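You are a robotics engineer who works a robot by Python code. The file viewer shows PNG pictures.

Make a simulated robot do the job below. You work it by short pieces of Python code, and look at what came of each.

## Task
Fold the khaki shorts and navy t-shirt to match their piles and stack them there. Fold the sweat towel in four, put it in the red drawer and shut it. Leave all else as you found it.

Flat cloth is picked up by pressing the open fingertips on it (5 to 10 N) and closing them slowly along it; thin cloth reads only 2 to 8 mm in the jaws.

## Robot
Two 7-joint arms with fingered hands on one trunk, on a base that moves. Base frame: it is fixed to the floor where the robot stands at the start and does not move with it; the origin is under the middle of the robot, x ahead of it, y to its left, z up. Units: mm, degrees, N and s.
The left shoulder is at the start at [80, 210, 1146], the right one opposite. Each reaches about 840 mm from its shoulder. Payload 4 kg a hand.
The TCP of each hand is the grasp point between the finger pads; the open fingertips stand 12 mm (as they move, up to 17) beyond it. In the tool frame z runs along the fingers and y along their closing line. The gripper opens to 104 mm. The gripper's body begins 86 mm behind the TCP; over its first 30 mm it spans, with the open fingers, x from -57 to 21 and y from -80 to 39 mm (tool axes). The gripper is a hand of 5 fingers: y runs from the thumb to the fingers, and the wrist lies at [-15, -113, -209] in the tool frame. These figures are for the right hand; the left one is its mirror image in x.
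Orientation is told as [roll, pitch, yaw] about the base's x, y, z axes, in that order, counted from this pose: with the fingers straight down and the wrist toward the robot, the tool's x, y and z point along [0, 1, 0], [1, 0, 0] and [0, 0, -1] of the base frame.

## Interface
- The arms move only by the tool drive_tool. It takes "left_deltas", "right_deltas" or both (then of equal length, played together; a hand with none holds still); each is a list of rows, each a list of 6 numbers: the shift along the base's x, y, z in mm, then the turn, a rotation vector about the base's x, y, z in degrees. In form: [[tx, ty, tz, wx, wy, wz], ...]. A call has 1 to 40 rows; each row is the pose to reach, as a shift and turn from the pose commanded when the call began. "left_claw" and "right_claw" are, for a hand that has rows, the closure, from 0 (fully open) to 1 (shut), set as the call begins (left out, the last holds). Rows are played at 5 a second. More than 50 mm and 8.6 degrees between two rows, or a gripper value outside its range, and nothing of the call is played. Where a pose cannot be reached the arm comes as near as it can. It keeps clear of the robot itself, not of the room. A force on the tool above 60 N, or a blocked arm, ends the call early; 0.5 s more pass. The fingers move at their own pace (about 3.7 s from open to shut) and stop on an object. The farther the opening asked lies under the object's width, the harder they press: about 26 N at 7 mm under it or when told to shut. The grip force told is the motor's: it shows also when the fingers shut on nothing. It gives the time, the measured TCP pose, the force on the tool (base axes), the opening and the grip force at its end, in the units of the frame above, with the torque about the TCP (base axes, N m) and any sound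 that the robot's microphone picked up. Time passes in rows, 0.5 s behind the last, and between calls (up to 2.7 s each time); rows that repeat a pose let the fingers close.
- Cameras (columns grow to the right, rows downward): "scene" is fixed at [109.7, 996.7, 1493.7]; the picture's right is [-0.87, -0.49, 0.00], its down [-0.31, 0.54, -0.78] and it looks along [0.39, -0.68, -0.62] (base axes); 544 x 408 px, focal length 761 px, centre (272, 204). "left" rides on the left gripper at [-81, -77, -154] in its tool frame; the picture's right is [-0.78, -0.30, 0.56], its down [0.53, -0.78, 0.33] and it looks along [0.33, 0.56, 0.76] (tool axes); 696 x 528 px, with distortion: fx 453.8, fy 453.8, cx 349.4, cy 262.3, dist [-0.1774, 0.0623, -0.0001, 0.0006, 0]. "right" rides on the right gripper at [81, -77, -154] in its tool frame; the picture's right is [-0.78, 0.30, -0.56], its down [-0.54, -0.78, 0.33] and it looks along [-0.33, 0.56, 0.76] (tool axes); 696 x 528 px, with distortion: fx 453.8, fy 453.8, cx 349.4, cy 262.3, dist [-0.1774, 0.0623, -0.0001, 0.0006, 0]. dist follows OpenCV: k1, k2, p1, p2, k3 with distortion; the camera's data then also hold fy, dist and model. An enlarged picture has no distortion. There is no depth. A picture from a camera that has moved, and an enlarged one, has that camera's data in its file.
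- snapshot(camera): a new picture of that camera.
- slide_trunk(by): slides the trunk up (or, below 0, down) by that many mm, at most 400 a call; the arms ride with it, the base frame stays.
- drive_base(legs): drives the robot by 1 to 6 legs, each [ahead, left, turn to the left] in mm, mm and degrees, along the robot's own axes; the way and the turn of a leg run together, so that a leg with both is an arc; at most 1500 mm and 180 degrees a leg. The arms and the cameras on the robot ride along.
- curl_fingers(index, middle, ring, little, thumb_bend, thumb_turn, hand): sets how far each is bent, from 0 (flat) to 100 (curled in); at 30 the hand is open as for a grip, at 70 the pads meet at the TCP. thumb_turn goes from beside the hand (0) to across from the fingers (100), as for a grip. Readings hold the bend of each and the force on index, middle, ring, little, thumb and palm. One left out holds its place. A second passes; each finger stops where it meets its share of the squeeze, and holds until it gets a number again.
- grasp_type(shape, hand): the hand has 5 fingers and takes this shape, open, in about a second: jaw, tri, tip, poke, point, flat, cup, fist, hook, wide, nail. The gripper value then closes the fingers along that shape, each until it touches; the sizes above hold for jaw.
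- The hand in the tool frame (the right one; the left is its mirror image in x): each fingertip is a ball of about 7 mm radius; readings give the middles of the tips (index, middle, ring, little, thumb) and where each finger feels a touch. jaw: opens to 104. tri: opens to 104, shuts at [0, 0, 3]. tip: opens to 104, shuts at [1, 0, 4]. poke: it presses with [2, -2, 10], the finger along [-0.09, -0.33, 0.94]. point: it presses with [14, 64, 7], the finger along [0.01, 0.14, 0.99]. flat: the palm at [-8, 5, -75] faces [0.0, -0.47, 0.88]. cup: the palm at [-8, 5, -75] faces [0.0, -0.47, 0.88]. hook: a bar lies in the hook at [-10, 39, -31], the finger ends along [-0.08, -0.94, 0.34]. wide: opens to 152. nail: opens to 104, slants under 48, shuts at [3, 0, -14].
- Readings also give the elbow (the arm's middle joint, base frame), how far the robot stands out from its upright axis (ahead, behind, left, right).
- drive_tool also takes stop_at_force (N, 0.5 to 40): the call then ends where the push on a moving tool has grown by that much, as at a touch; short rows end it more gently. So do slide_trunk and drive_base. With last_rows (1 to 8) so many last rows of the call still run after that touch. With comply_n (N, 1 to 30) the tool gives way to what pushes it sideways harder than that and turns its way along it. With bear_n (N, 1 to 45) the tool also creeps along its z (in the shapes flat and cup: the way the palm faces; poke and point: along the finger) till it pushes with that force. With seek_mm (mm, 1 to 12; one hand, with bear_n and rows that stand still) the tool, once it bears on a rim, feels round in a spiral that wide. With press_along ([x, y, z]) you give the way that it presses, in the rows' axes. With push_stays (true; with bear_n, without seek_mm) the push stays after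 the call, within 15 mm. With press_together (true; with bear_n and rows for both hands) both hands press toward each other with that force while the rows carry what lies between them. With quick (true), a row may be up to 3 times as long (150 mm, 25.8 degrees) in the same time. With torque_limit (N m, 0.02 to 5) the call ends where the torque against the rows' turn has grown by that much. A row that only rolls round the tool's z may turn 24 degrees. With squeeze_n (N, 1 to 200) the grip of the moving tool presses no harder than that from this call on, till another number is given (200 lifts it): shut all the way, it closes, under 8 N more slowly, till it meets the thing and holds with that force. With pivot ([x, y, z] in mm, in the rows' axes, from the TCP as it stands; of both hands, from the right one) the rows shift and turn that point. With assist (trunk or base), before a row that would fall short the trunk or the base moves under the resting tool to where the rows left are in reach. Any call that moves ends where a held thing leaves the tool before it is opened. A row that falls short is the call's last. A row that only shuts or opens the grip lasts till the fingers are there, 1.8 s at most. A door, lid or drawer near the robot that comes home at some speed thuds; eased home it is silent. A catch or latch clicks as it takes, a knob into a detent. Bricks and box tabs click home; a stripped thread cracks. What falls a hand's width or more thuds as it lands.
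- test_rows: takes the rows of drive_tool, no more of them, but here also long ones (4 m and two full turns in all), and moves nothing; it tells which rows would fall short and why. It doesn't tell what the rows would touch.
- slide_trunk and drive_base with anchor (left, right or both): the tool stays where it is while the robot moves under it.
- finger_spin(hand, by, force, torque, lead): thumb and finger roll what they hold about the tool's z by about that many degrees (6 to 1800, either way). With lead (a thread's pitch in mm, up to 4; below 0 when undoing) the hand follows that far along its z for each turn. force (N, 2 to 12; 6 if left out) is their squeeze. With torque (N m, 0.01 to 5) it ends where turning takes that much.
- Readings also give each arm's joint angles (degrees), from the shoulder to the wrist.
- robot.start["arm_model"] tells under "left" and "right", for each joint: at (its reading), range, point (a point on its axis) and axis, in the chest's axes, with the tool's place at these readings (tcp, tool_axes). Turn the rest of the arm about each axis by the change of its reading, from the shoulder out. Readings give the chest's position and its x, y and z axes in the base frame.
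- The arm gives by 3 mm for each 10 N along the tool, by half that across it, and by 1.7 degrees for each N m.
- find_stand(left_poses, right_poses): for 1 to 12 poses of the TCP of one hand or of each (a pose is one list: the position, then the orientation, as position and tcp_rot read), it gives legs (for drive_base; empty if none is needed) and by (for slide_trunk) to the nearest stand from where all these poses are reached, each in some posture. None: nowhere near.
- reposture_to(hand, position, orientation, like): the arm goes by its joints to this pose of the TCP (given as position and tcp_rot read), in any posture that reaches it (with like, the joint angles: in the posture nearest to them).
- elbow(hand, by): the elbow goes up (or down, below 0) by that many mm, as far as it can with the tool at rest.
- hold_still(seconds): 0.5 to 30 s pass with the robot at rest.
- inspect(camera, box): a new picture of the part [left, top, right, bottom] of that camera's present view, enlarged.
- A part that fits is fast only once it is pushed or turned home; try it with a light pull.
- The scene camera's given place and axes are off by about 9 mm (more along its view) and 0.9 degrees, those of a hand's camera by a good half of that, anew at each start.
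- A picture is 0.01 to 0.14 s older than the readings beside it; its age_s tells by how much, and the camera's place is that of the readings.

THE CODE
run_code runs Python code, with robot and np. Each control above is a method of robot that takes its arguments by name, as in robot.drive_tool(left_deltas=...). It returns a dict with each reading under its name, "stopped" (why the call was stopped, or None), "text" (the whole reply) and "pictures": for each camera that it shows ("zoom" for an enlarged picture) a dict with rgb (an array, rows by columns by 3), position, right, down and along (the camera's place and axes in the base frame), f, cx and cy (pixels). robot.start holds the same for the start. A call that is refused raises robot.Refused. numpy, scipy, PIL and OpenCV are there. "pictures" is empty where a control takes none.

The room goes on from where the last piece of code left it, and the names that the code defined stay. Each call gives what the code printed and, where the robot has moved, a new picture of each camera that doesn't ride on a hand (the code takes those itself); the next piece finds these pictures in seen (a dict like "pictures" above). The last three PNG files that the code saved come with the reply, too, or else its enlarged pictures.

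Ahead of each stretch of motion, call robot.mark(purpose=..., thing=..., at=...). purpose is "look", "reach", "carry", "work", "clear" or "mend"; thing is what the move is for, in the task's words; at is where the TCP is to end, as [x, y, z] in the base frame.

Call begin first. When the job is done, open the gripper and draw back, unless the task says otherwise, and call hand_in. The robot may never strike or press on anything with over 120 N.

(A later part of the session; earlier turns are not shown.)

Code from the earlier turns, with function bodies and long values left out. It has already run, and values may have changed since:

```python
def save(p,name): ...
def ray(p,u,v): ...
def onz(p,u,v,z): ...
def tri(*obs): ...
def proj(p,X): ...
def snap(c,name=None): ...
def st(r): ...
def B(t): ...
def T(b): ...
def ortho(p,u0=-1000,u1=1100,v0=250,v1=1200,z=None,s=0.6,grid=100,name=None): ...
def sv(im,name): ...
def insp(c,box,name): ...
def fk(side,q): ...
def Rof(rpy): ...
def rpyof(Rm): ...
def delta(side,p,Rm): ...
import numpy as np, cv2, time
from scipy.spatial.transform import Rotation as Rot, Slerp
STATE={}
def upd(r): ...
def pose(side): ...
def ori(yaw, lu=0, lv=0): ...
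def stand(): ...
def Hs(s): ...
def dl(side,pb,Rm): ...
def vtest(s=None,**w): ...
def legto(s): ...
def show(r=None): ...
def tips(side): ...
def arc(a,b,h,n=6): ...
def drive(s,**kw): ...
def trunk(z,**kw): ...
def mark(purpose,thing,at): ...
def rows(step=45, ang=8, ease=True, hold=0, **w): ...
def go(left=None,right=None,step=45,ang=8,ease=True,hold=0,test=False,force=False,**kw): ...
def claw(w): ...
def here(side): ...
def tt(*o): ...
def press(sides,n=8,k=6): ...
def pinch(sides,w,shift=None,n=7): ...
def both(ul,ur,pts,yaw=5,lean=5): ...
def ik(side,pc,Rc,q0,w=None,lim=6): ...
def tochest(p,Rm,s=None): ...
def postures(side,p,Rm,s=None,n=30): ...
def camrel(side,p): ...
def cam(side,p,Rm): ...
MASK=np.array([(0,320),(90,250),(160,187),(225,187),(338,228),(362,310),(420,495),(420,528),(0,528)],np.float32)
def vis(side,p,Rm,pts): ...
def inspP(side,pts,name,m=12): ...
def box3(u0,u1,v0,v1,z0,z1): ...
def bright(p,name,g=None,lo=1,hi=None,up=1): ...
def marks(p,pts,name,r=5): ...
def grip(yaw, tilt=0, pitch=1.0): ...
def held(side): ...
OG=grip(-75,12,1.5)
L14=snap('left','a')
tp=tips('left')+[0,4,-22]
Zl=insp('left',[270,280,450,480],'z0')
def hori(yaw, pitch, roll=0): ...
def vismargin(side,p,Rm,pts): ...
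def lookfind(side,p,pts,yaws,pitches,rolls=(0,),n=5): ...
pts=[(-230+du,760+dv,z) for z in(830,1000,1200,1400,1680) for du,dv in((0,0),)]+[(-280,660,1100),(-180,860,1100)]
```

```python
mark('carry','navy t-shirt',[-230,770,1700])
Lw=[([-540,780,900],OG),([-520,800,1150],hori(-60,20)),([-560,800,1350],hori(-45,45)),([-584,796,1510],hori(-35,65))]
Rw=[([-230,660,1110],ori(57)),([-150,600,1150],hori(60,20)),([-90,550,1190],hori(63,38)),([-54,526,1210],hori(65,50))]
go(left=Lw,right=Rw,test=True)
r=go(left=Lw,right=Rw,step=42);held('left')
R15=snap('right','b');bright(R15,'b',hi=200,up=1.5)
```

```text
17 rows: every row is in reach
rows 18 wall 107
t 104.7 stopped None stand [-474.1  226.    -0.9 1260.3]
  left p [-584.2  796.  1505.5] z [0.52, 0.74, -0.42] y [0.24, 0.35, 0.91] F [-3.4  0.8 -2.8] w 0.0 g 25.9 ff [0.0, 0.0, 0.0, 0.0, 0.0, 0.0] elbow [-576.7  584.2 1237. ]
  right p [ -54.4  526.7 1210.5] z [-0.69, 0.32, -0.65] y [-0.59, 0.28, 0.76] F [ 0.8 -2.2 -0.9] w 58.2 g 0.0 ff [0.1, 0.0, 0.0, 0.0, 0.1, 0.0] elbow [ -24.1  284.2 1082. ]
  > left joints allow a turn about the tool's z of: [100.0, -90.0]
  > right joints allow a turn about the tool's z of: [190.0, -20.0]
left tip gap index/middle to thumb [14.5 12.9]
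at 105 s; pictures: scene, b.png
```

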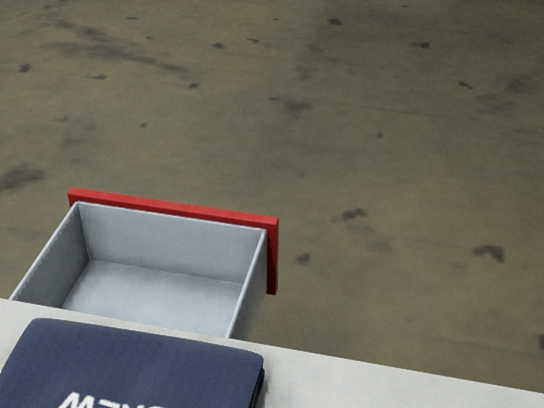

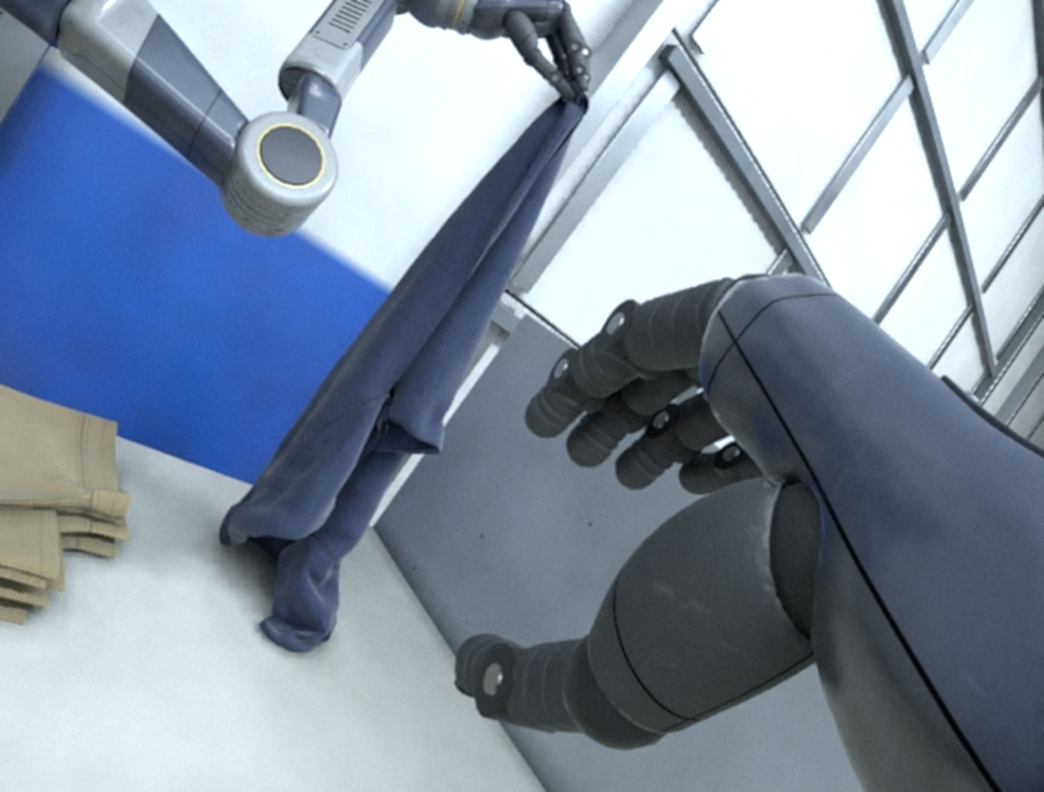

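```python
show()
Za=insp('right',[130,220,330,450],'z0');bright(Za,'z0',up=1.4,hi=150)
Zb=insp('right',[230,40,420,320],'z1');bright(Zb,'z1',up=1.4,hi=150)
L15=snap('left','a')
```

```text
t 104.7 stopped None stand [-474.1  226.    -0.9 1260.3]
  left p [-584.2  796.  1505.5] z [0.52, 0.74, -0.42] y [0.24, 0.35, 0.91] F [-3.4  0.8 -2.8] w 0.0 g 25.9 ff [0.0, 0.0, 0.0, 0.0, 0.0, 0.0] elbow [-576.7  584.2 1237. ]
  right p [ -54.4  526.7 1210.5] z [-0.69, 0.32, -0.65] y [-0.59, 0.28, 0.76] F [ 0.8 -2.2 -0.9] w 58.2 g 0.0 ff [0.1, 0.0, 0.0, 0.0, 0.1, 0.0] elbow [ -24.1  284.2 1082. ]
at 106 s; pictures: z0.png, z1.png, a.png
```

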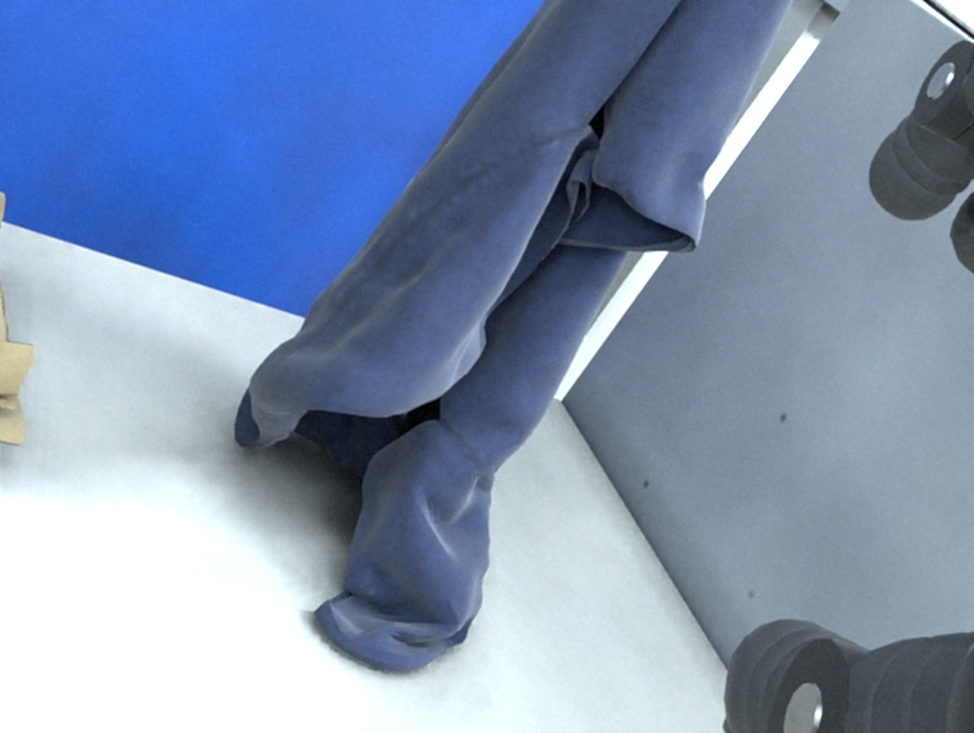

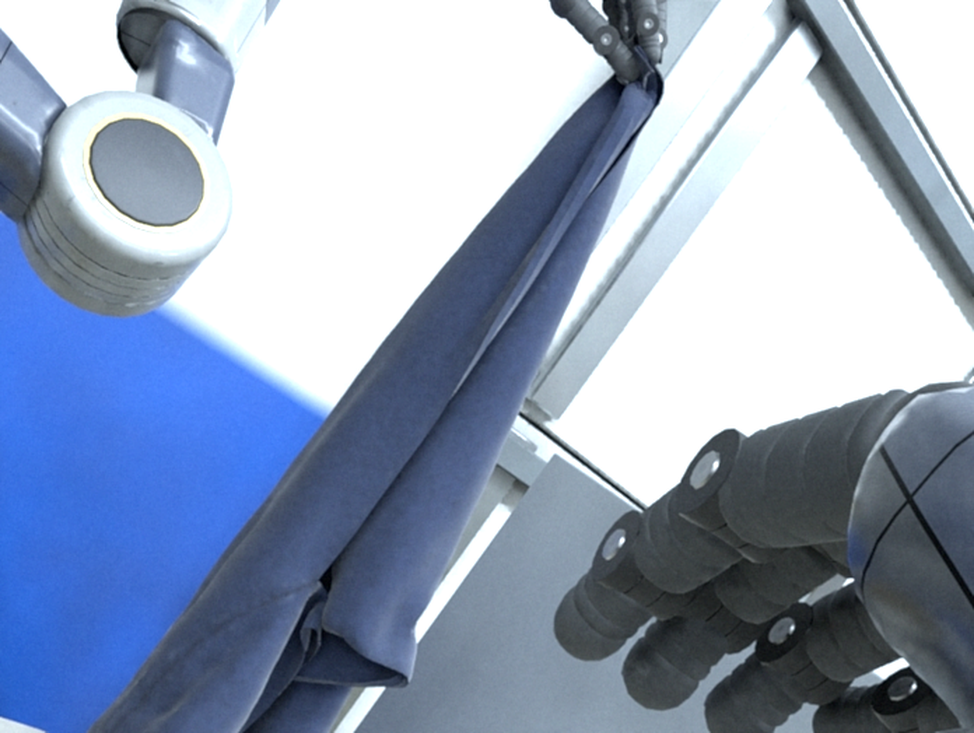

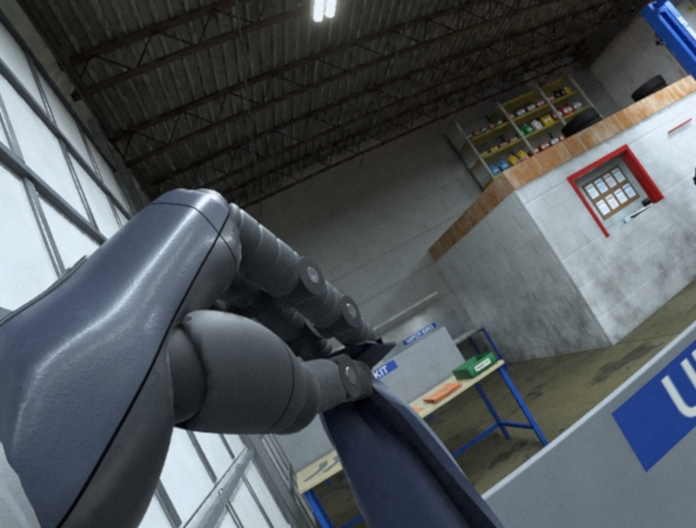

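```python
mark('carry','navy t-shirt',[230,760,1760])
print(vtest((250,200,0,1460),left=[([230,760,1760],hori(-35,70)),([150,740,1600],hori(-35,60)),([-50,680,1300],hori(-25,35)),([-250,600,930],hori(-10,10))]))
r=go(left=[([-500,790,1565],hori(-35,70))],right=[([10,526,1230],hori(65,50))],step=30)
trunk(1460)
R16=snap('right','b');bright(R16,'b',hi=200,up=1.5);held('left')
```

```text
every row is in reach
rows 5 wall 27
t 107.7 stopped None stand [-474.1  225.9   -0.9 1260.4]
  left p [-500.5  789.6 1565.3] z [0.54, 0.77, -0.34] y [0.19, 0.28, 0.94] F [-4.  -1.4 -1.9] w 0.0 g 26.7 ff [0.1, 0.0, 0.1, 0.0, 0.0, 0.0] elbow [-535.2  566.  1255. ]
  right p [   9.5  526.1 1230.3] z [-0.7, 0.33, -0.64] y [-0.58, 0.27, 0.77] F [ 0.9 -1.  -1.1] w 58.2 g 0.1 ff [0.0, 0.0, 0.1, 0.0, 0.1, 0.0] elbow [  18.   244.8 1177. ]
  > left joints allow a turn about the tool's z of: [80.0, -60.0]
  > right joints allow a turn about the tool's z of: [180.0, 0.0]
t 110.9 stopped None stand [-474.1  225.9   -0.9 1460.7]
  left p [-499.2  790.8 1763.6] z [0.54, 0.77, -0.34] y [0.19, 0.28, 0.94] F [-2.8 -1.6 -0.9] w 0.0 g 26.2 ff [0.0, 0.1, 0.0, 0.0, 0.1, 0.0] elbow [-533.6  564.4 1454. ]
  right p [  10.4  526.6 1428.6] z [-0.7, 0.33, -0.64] y [-0.58, 0.27, 0.77] F [ 1.2 -1.3 -1.3] w 58.2 g 0.1 ff [0.1, 0.0, 0.0, 0.0, 0.1, 0.0] elbow [  18.3  245.8 1375. ]
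left tip gap index/middle to thumb [14.5 13.2]
at 111 s; pictures: scene, b.png
```

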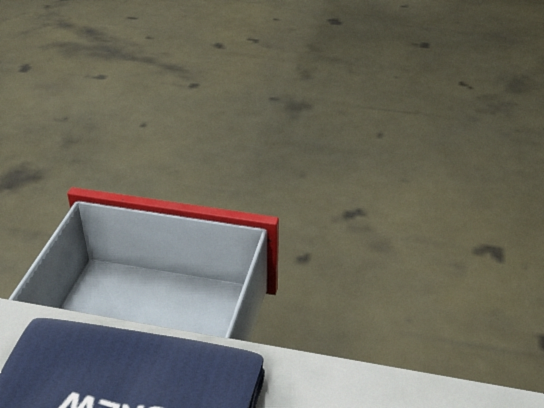

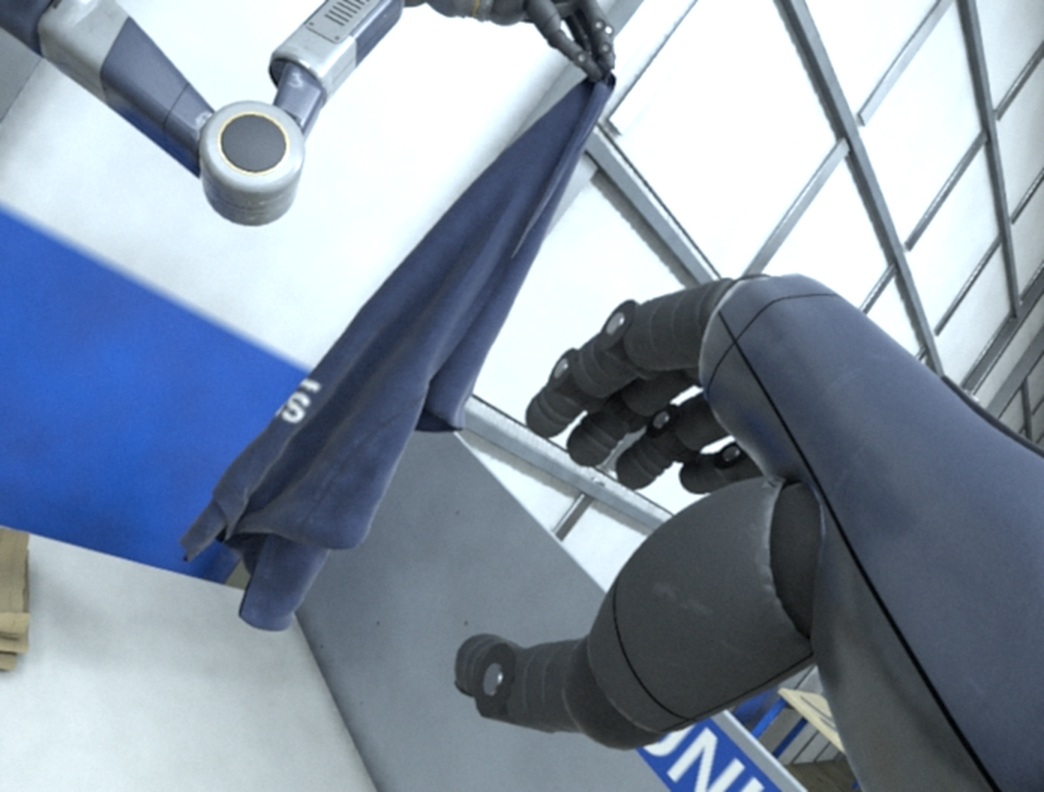

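```python
Za=insp('right',[105,220,325,440],'z0');bright(Za,'z0',up=1.5,hi=150)
Zb=insp('right',[230,30,430,300],'z1');bright(Zb,'z1',up=1.4,hi=150)
def onplane(p,u,v,pt,n):
    o,d=ray(p,u,v);n=B(n);return T(o+d*((B(pt)-o)@n)/(d@n))
for n,px in [('sleeveB',(265,628)),('collar',(186,558)),('slA1',(355,545)),('armpitA',(430,380)),('hemB',(460,428)),('S',(295,405))]:
    print(n,onplane(R16,px[0]/1.5,px[1]/1.5,(-499,791,0),(0.85,-0.5,0)))
```

```text
sleeveB [-466.1  846.9 1017.6]
collar [-528.1  741.6 1044.4]
slA1 [-450.4  873.7 1168.3]
armpitA [-470.3  839.8 1377.4]
hemB [-440.2  891.  1351.6]
S [-524.1  748.4 1269.5]
at 113 s; pictures: z0.png, z1.png
```

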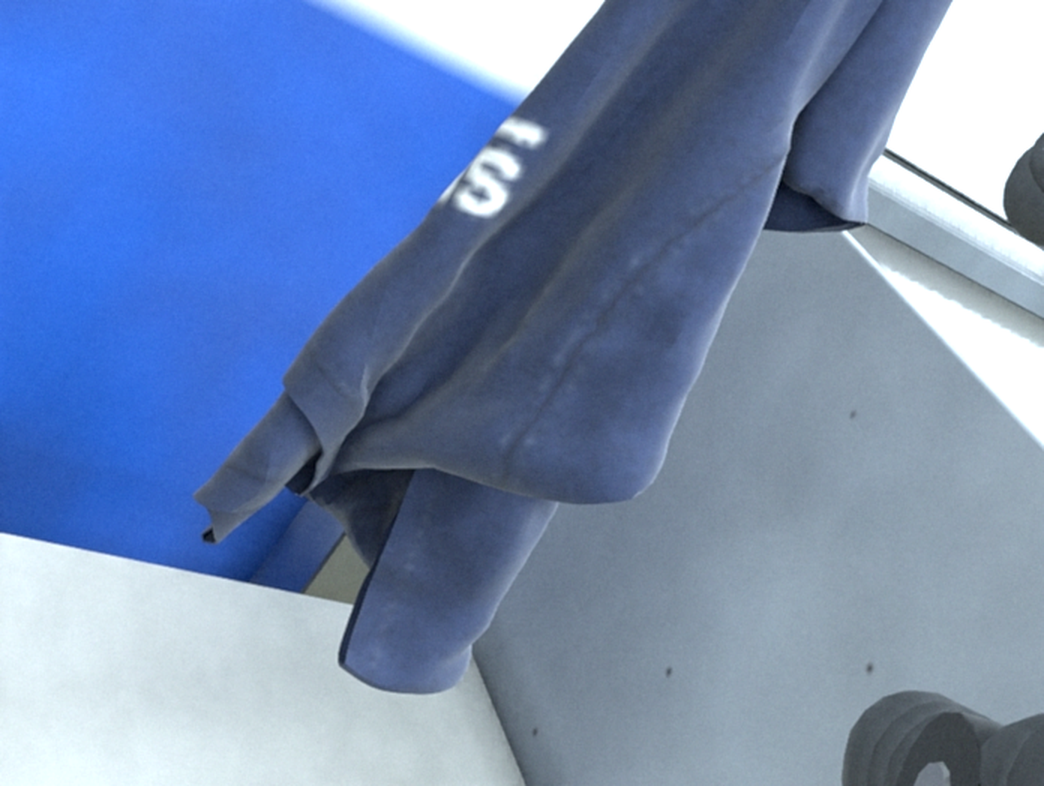

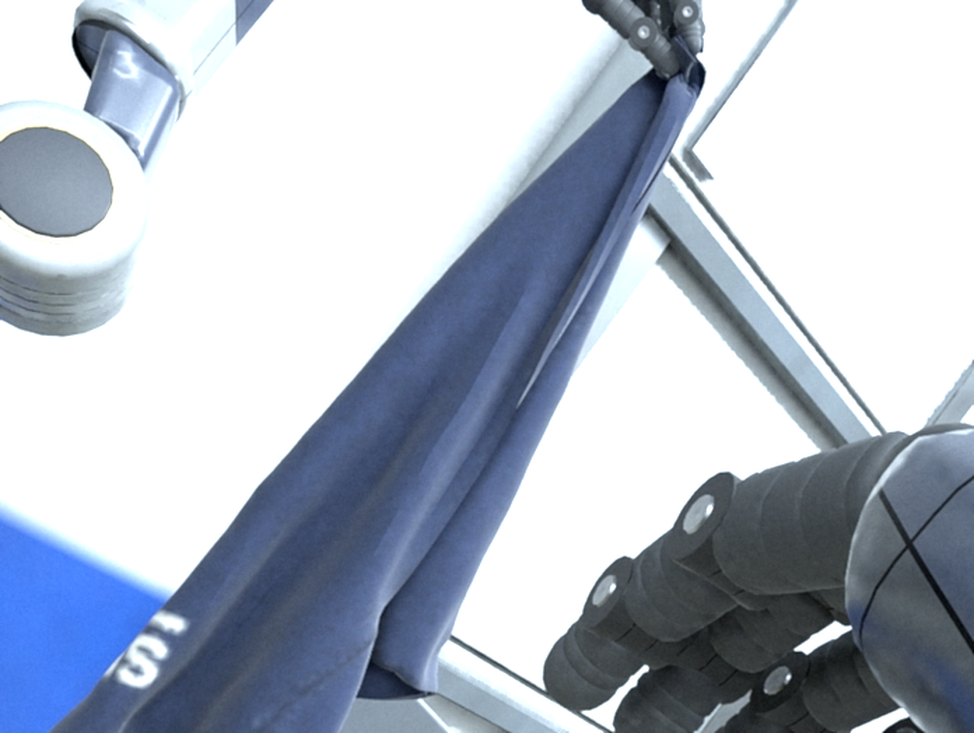

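```python
mark('carry','navy t-shirt',[-60,660,1660])
drive((40,200,0,1460))
for o in [hori(-95,55),hori(-105,50),hori(-110,65)]:
    go(left=[([-60,660,1660],o)],right=[([330,520,1360],hori(50,35))],test=True)
for lu in [-50,-65]:
    print(vtest(left=[([-60,660,1660],hori(-105,50))]*3,right=[([330,520,1360],hori(50,35)),([160,660,1300],ori(0,lu,0)),([40,660,1255],ori(0,lu,0))]))
R17=snap('right','b')
```

```text
t 116.7 stopped None stand [  17.1  197.1    0.5 1460.7]
  left p [ -14.8  763.5 1764.5] z [0.52, 0.78, -0.34] y [0.19, 0.29, 0.94] F [-4.9 -0.3 -1.6] w 0.0 g 25.8 ff [0.1, 0.1, 0.0, 0.1, 0.0, 0.0] elbow [ -45.4  537.2 1456. ]
  right p [ 500.4  512.  1428.9] z [-0.7, 0.31, -0.64] y [-0.59, 0.25, 0.77] F [-0.1 -1.4 -1.1] w 58.2 g 0.0 ff [0.0, 0.1, 0.0, 0.1, 0.0, 0.0] elbow [ 513.9  231.9 1376. ]
9 rows: every row is in reach
11 rows: every row is in reach
11 rows: every row is in reach
every row is in reach
every row is in reach
at 118 s; pictures: scene, b.png
```

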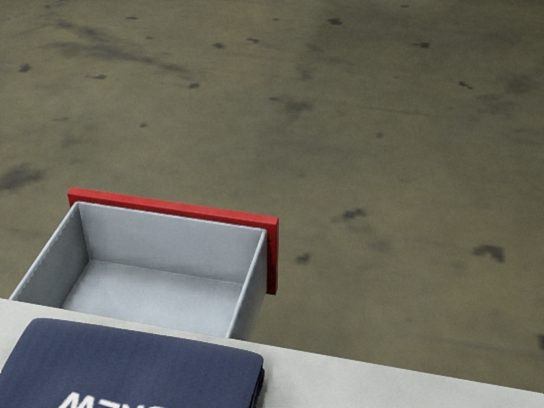

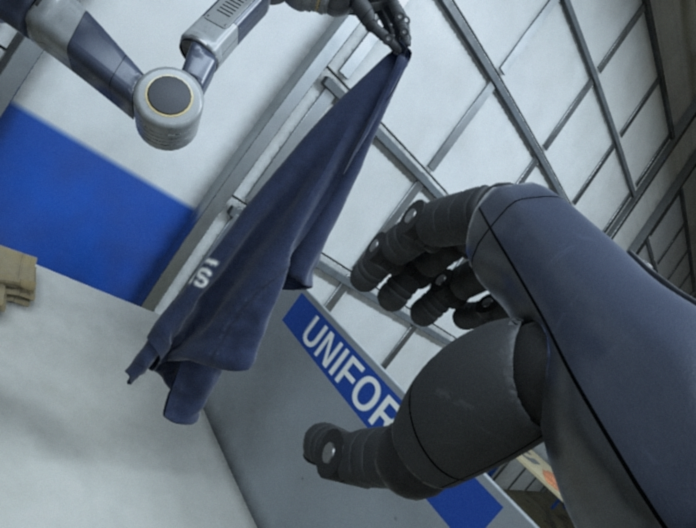

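```python
mark('reach','navy t-shirt',[40,660,1255])
OA=ori(0,-55,0)
r=go(left=[([-60,680,1660],hori(-105,66))],right=[([330,560,1370],ori(15,-45,5))],step=25,ang=5,hold=6,right_claw=claw(80))
R18=snap('right','b');bright(R18,'b',hi=200,up=1.5)
```

```text
rows 22 wall 110
t 122.4 stopped None stand [  17.1  197.1    0.5 1460.8]
  left p [ -62.   680.3 1660.2] z [0.88, -0.24, -0.41] y [0.39, -0.1, 0.91] F [-2.3  5.2 -0.8] w 0.0 g 26.2 ff [0.0, 0.1, 0.0, 0.0, 0.0, 0.0] elbow [-172.6  572.8 1431. ]
  right p [ 328.4  559.6 1370.5] z [-0.71, 0.08, -0.7] y [-0.15, 0.95, 0.26] F [ 1.4 -1.7 -0.2] w 79.6 g 0.2 ff [0.0, 0.0, 0.0, 0.2, 0.1, 0.0] elbow [ 453.2  229.  1266. ]
  > left joints allow a turn about the tool's z of: [20.0, -140.0]
  > right joints allow a turn about the tool's z of: [140.0, -110.0]
at 123 s; pictures: scene, b.png
```

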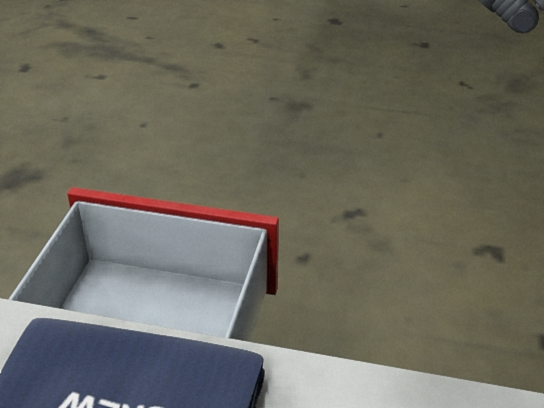

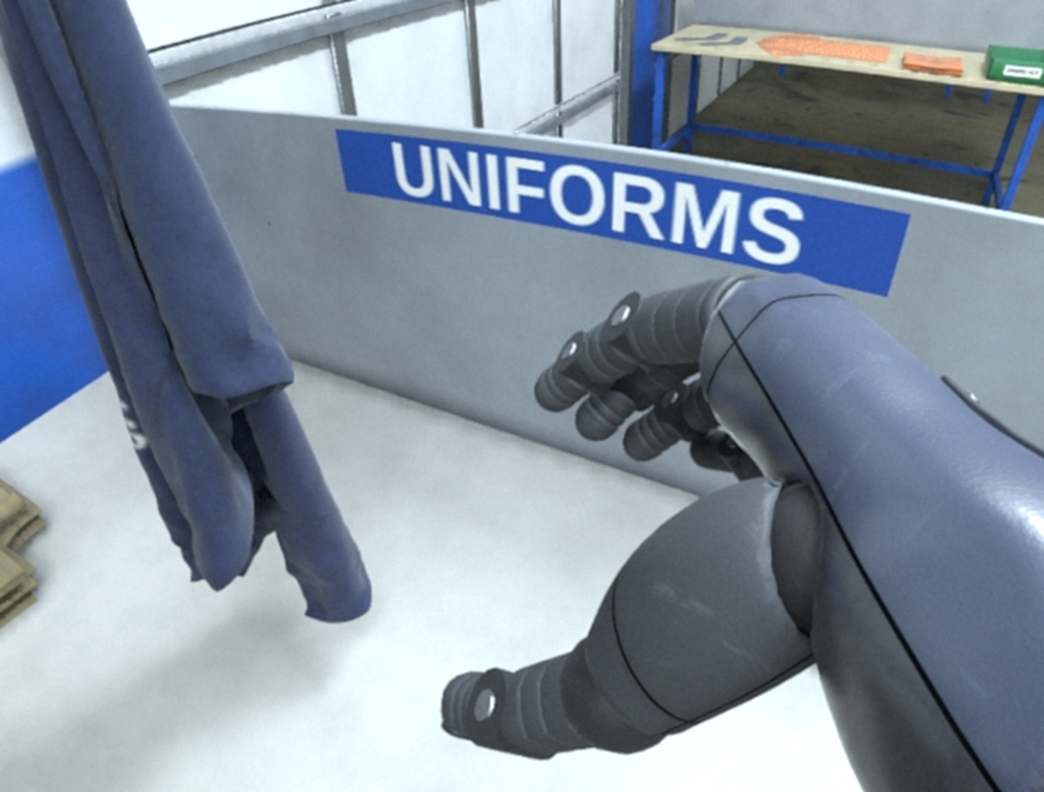

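```python
Za=insp('right',[70,170,230,330],'z0');bright(Za,'z0',up=1.3,hi=150)
r=go(right=[([200,660,1290],ori(0,-60,0))],step=35,hold=3)
R19=snap('right','b');bright(R19,'b',hi=200,up=1.5)
```

```text
rows 10 wall 36
t 126.7 stopped None stand [  17.1  197.1    0.5 1460.1]
  left p [ -62.5  680.2 1660.2] z [0.88, -0.24, -0.41] y [0.39, -0.1, 0.91] F [-1.5  2.2 -2.2] w 0.0 g 25.9 ff [0.1, 0.0, 0.0, 0.0, 0.0, 0.0] elbow [-172.6  572.8 1431. ]
  right p [ 199.7  660.7 1289.9] z [-0.87, 0.0, -0.5] y [-0.0, 1.0, 0.0] F [-0.7 -0.6  0.3] w 79.6 g 0.2 ff [0.1, 0.1, 0.1, 0.0, 0.0, 0.0] elbow [ 404.3  293.5 1217. ]
  > right joints allow a turn about the tool's z of: [180.0, -170.0]
at 127 s; pictures: scene, z0.png, b.png
```

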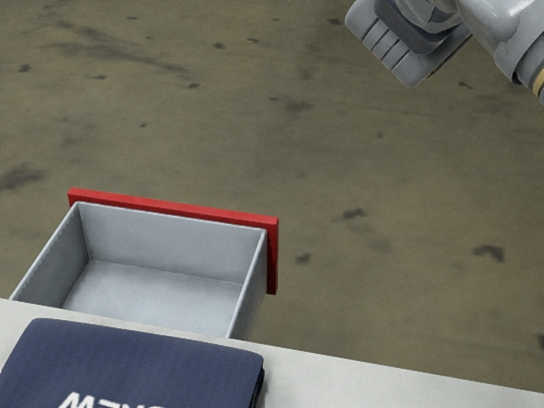

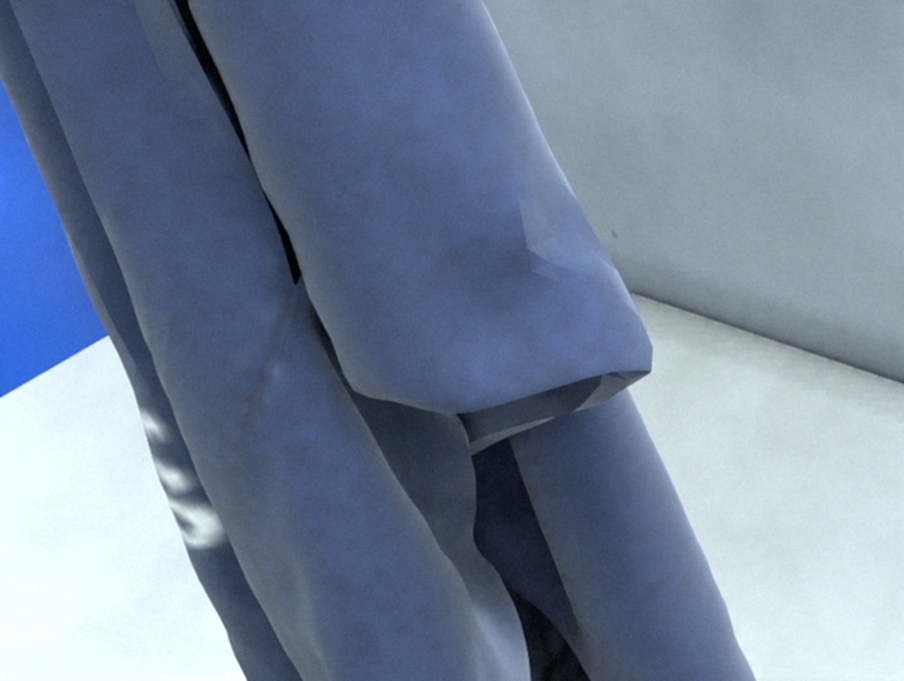

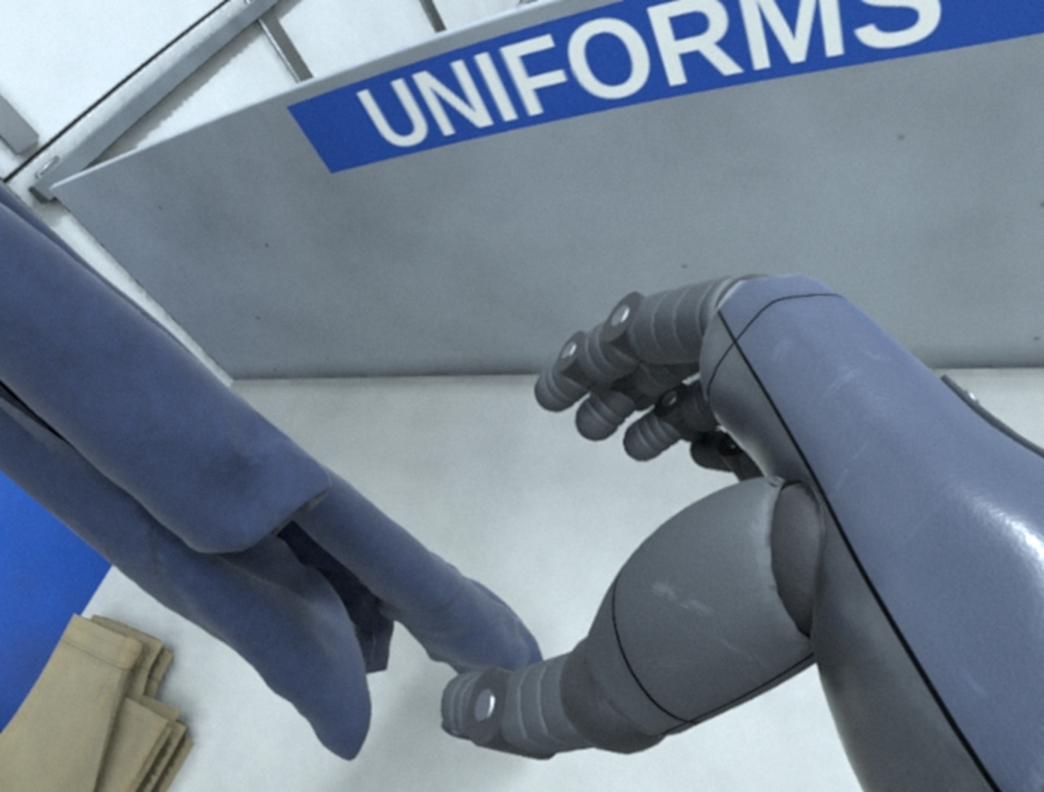

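```python
Zb=insp('right',[60,260,260,420],'z1');bright(Zb,'z1',up=1.3,hi=150)
k=1/1.5;j=1/1.3
for n,a,b in [('cornerL',(355,390),(198,550)),('cornerR',(651,370),(329,484)),('mid',(460,413),(245,549)),('armpitA',(297,283),(150,520))]:
    print(n,tt((Za,a[0]*j,a[1]*j),(R19,b[0]*k,b[1]*k)))
print('slA tip',tt((R18,218*k,590*k),(R19,350*k,759*k)))
print('panel corner',tt((R18,165*k,105*k),(R19,52*k,186*k)))
print(onplane(R18,700*k,158*k,(0,1135,0),(0,1,0)))
R19b=snap('right','b');print(np.abs(R19b['rgb'].astype(int)-R19['rgb']).mean())
```

```text
cornerL (array([  17.1,  647.1, 1253.9]), [0.3, 0.3])
cornerR (array([  69.5,  691.6, 1246.2]), [0.3, 0.3])
mid (array([  48.7,  651.5, 1254.2]), [0.1, 0.1])
armpitA (array([  16.2,  645.8, 1284.4]), [2.1, 2.1])
slA tip (array([  32.9,  594.4, 1109.1]), [2.5, 2.5])
panel corner (array([-183.7,  831.2, 1379.9]), [8.2, 8.2])
[ 227.1 1135.  1282.2]
1.265190518692674
at 127 s; pictures: z1.png, b.png
```

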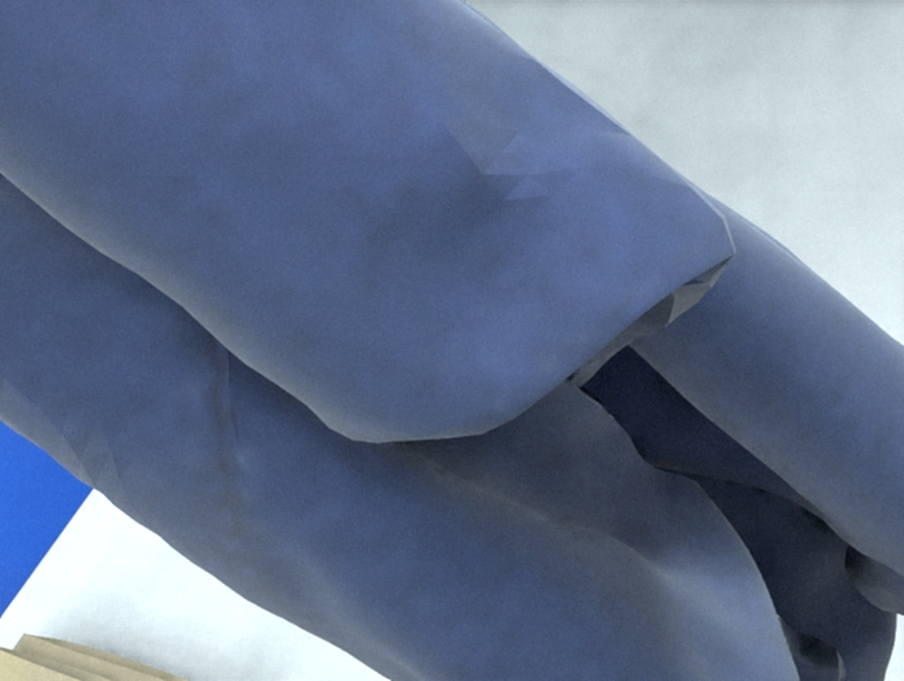

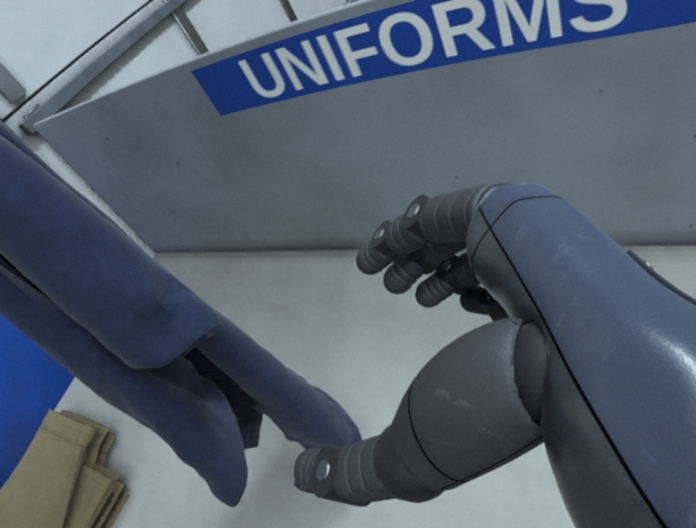

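```python
r=go(right=[([100,674,1285],ori(0,-62,0)),([42,672,1274],ori(0,-65,0))],step=25,right_claw=claw(70))
R20=snap('right','b');bright(R20,'b',hi=200,up=1.5);print(tips('right'))
```

```text
rows 8 wall 32
t 128.8 stopped None stand [  17.1  197.1    0.5 1460.5]
  left p [ -63.2  680.5 1660.1] z [0.88, -0.24, -0.41] y [0.39, -0.1, 0.91] F [-2.1  1.8 -1.3] w 0.0 g 26.1 ff [0.0, 0.0, 0.1, 0.0, 0.0, 0.1] elbow [-171.6  572.5 1431. ]
  right p [  40.7  671.9 1274.9] z [-0.9, -0.0, -0.43] y [-0.0, 1.0, -0.0] F [ 0.  -2.  -1.8] w 73.1 g 0.0 ff [0.0, 0.1, 0.0, 0.1, 0.0, 0.0] elbow [ 359.   329.7 1195. ]
  > right joints allow a turn about the tool's z of: [140.0, -190.0]
[[  34.7  714.3 1278.6]
 [  41.3  713.5 1263. ]
 [  52.6  713.9 1250.3]
 [  70.5  713.1 1242.8]
 [  37.   628.5 1272.6]]
at 129 s; pictures: scene, b.png
```

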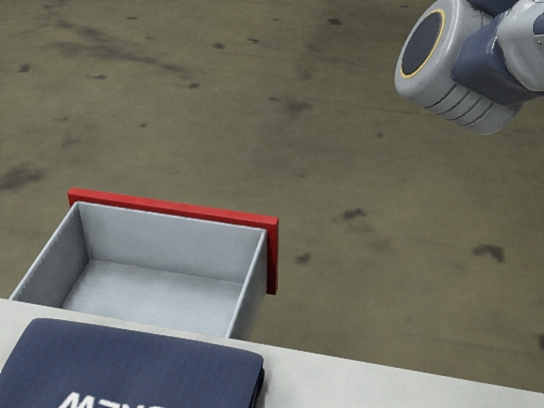

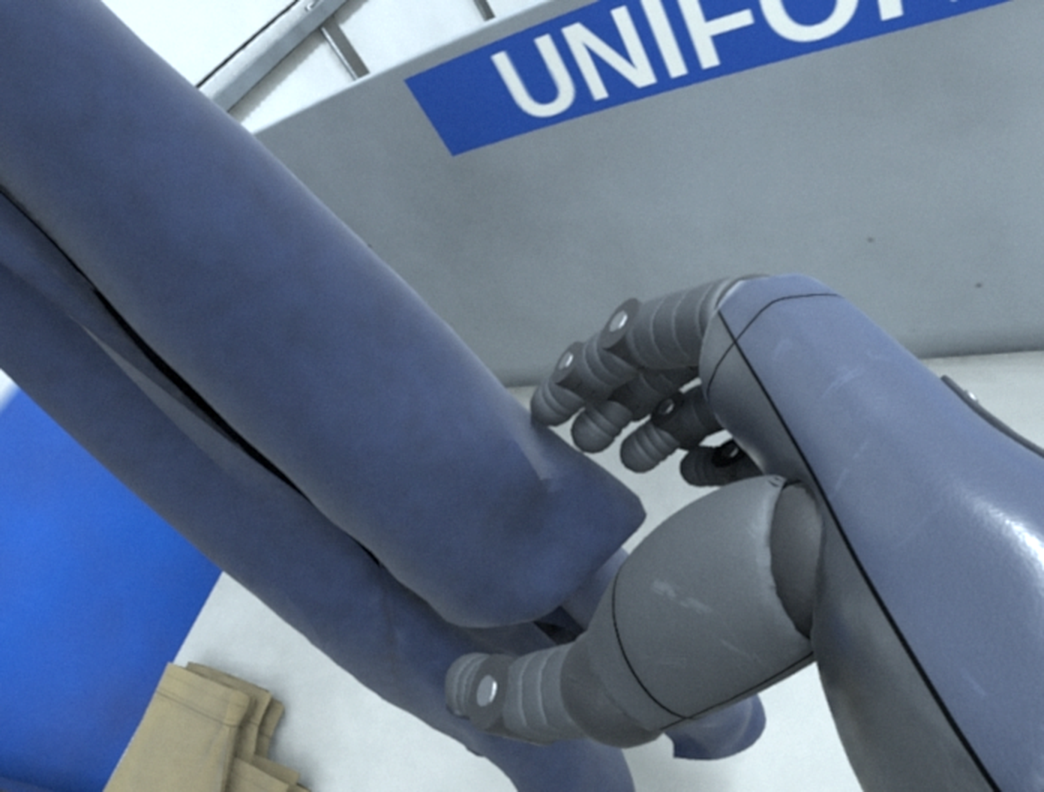

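```python
r=go(right=[([35,672,1273],None)],hold=12,right_claw=1);held('right')
R20=snap('right','b');bright(R20,'b',hi=200,up=1.5);print(tips('right'))
```

```text
rows 13 wall 55
t 133.3 stopped None stand [  17.1  197.1    0.5 1460.5]
  left p [ -63.2  680.3 1660.1] z [0.88, -0.24, -0.41] y [0.39, -0.1, 0.91] F [-2.2  2.1 -1.4] w 0.0 g 26.4 ff [0.1, 0.0, 0.0, 0.1, 0.0, 0.0] elbow [-171.6  572.5 1431. ]
  right p [  36.   671.3 1272.3] z [-0.9, -0.0, -0.43] y [-0.0, 1.0, 0.0] F [ 0.8 -1.2 -1.2] w 0.0 g 26.0 ff [0.0, 0.1, 0.1, 0.0, 0.0, 0.0] elbow [ 355.9  329.7 1193. ]
  > right joints allow a turn about the tool's z of: [140.0, -190.0]
right tip gap index/middle to thumb [14.3 10.6]
[[  28.3  676.  1275.4]
 [  35.6  672.4 1260.3]
 [  46.5  670.8 1246.3]
 [  64.4  673.7 1239.3]
 [  32.1  661.8 1271.7]]
at 134 s; pictures: scene, b.png
```

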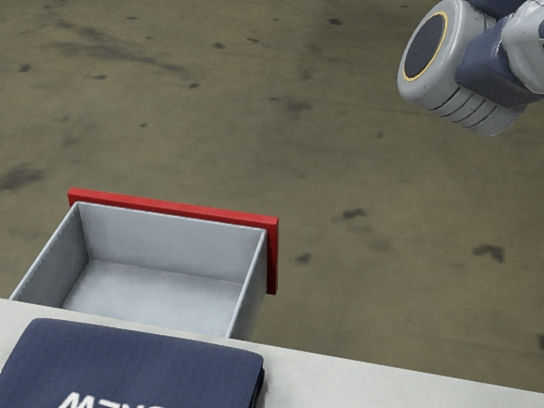

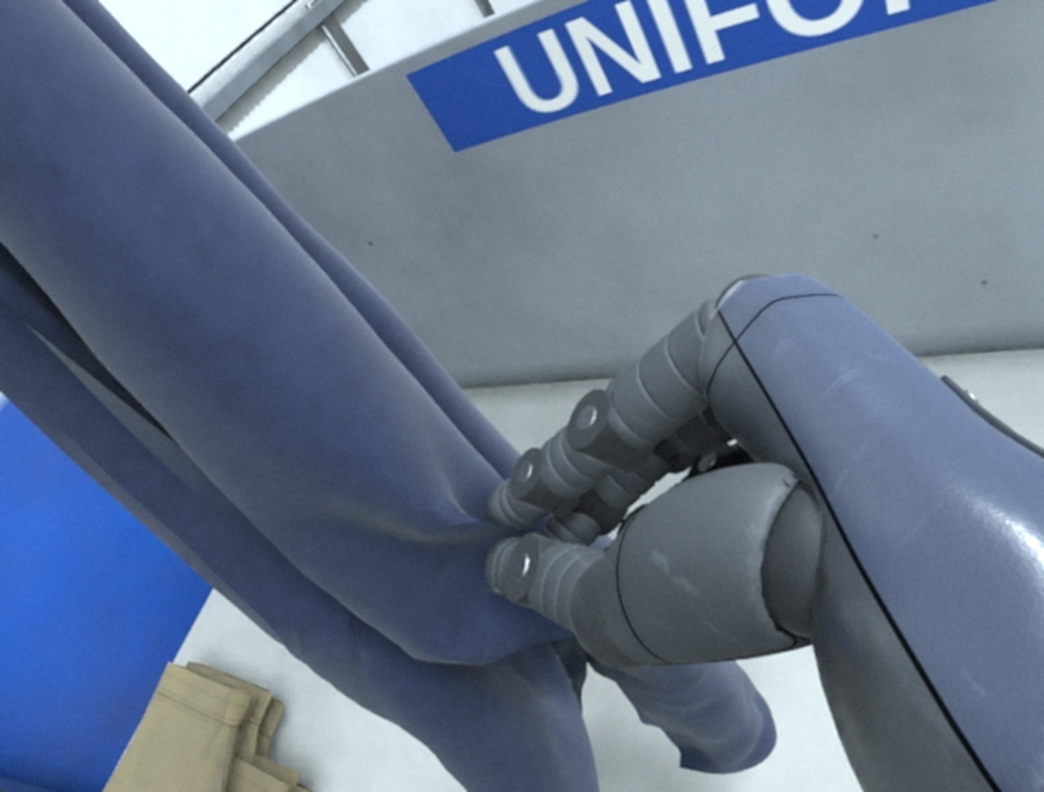

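```python
mark('work','navy t-shirt',[215,600,1500])
Lw=[([-115,655,1625],hori(-90,55)),([-155,625,1585],hori(-75,42)),([-170,600,1560],hori(-65,30))]
Rw=[([150,645,1365],ori(10,-55,0)),([205,620,1475],ori(25,-40,5)),([215,600,1500],ori(40,-25,10))]
pts=[(-170,600,1000),(215,600,1000),(20,600,950),(-290,600,1000),(330,600,1000),(20,600,1500)]
print(vis('left',*Lw[-1],pts));print(vis('right',*Rw[-1],pts))
r=go(left=Lw,right=Rw,step=28,ang=6,hold=3);held('left');held('right')
L21=snap('left','a');R21=snap('right','b');bright(L21,'a',hi=200,up=1.3);bright(R21,'b',hi=200,up=1.3)
```

```text
(703,679)OUT (661,360) (683,499) (825,1023)OUT (655,305) (488,190)
(28,355) (149,613)OUT (75,484) (5,297) (200,722)OUT (149,106)
rows 18 wall 51
t 137.4 stopped None stand [  17.1  197.1    0.5 1460.7]
  left p [-169.4  599.8 1560.2] z [0.46, 0.21, -0.87] y [0.79, 0.36, 0.5] F [-1.3  2.4 -0.3] w 0.0 g 25.8 ff [0.0, 0.1, 0.1, 0.0, 0.0, 0.1] elbow [-407.4  472.4 1393. ]
  right p [ 215.6  600.9 1499.6] z [-0.43, 0.17, -0.89] y [-0.55, 0.73, 0.4] F [-1.  -1.8 -1.6] w 0.0 g 25.9 ff [0.0, 0.1, 0.1, 0.0, 0.0, 0.0] elbow [ 502.7  376.9 1389. ]
  > left joints allow a turn about the tool's z of: [60.0, -70.0]
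  > right joints allow a turn about the tool's z of: [50.0, -100.0]
left tip gap index/middle to thumb [14.5 13.6]
right tip gap index/middle to thumb [13.6 10.6]
at 138 s; pictures: scene, a.png, b.png
```

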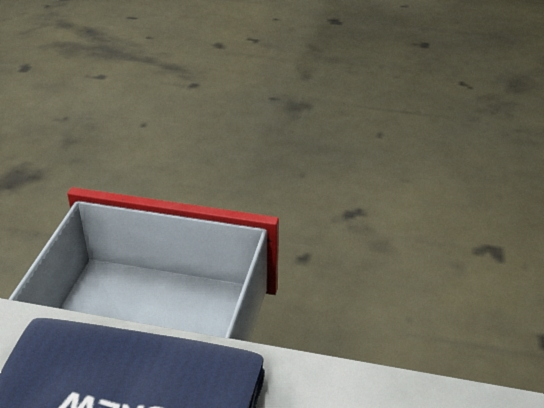

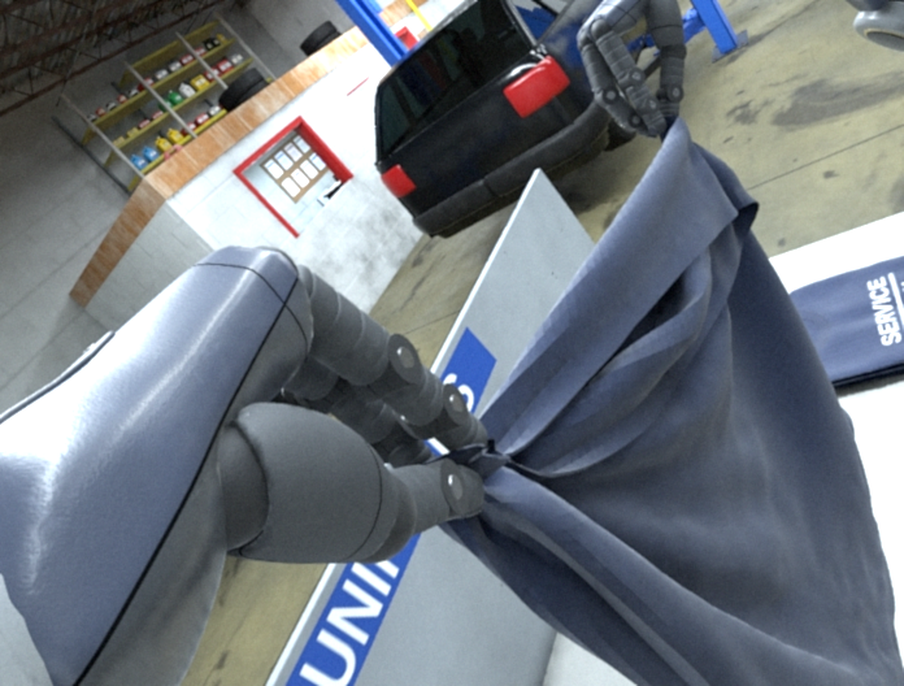

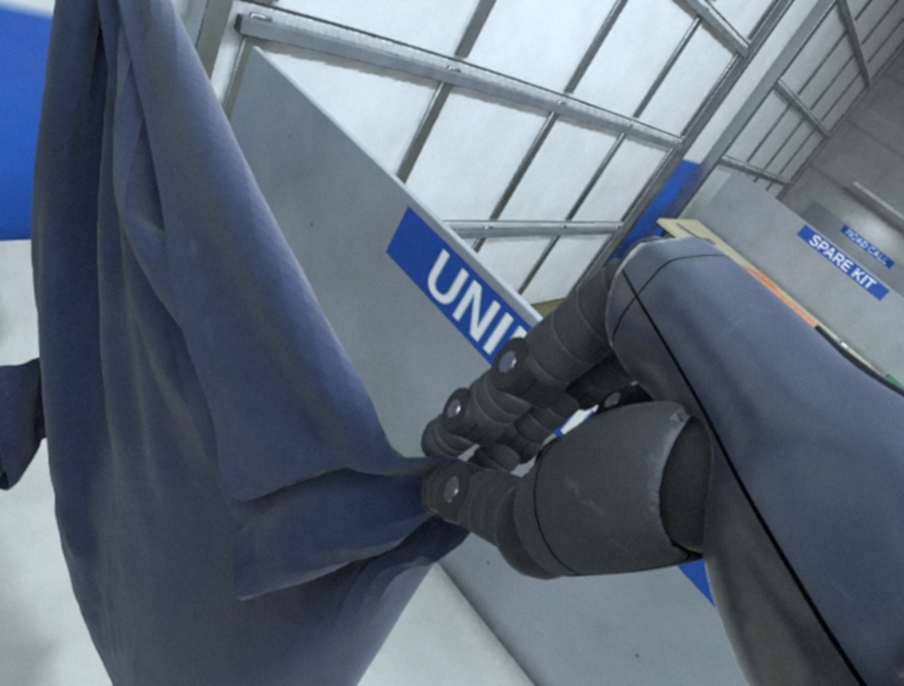

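```python
mark('carry','navy t-shirt',[215,950,860])
OLd=hori(-45,32);ORd=hori(40,32)
print(vtest((20,-130,0,1220),left=[([-170,400,1100],OLd),([-170,560,900],OLd),([-170,600,860],OLd)],right=[([215,360,1060],ORd),([215,500,900],ORd),([215,540,860],ORd)]))
drive((20,-130,0,1460));trunk(1220);held('left');held('right')
L21=snap('left','a');R21=snap('right','b')
```

```text
every row is in reach
t 141.1 stopped None stand [  23.7 -125.2    0.1 1460.7]
  left p [-165.4  275.7 1561.2] z [0.46, 0.21, -0.87] y [0.79, 0.36, 0.5] F [-1.5  3.2 -0.4] w 0.0 g 26.0 ff [0.0, 0.0, 0.1, 0.1, 0.0, 0.1] elbow [-403.5  153.7 1393. ]
  right p [ 219.9  274.7 1500.5] z [-0.42, 0.17, -0.89] y [-0.54, 0.74, 0.4] F [-1.1  0.1 -1.4] w 0.0 g 26.1 ff [0.0, 0.0, 0.1, 0.0, 0.1, 0.0] elbow [ 505.7   52.2 1389. ]
t 144.8 stopped None stand [  23.8 -125.1    0.1 1221.5]
  left p [-165.7  277.9 1320.7] z [0.46, 0.21, -0.87] y [0.79, 0.36, 0.5] F [-0.1  1.2  0. ] w 0.0 g 26.2 ff [0.1, 0.1, 0.0, 0.0, 0.0, 0.0] elbow [-403.5  153.7 1153. ]
  right p [ 219.7  276.6 1259.7] z [-0.42, 0.17, -0.89] y [-0.55, 0.74, 0.4] F [ 0.2 -0.5 -0.5] w 0.0 g 26.1 ff [0.0, 0.0, 0.0, 0.0, 0.1, 0.0] elbow [ 505.4   51.2 1149. ]
left tip gap index/middle to thumb [14.5 13.6]
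right tip gap index/middle to thumb [13.6 10.6]
at 146 s; pictures: scene, a.png, b.png
```

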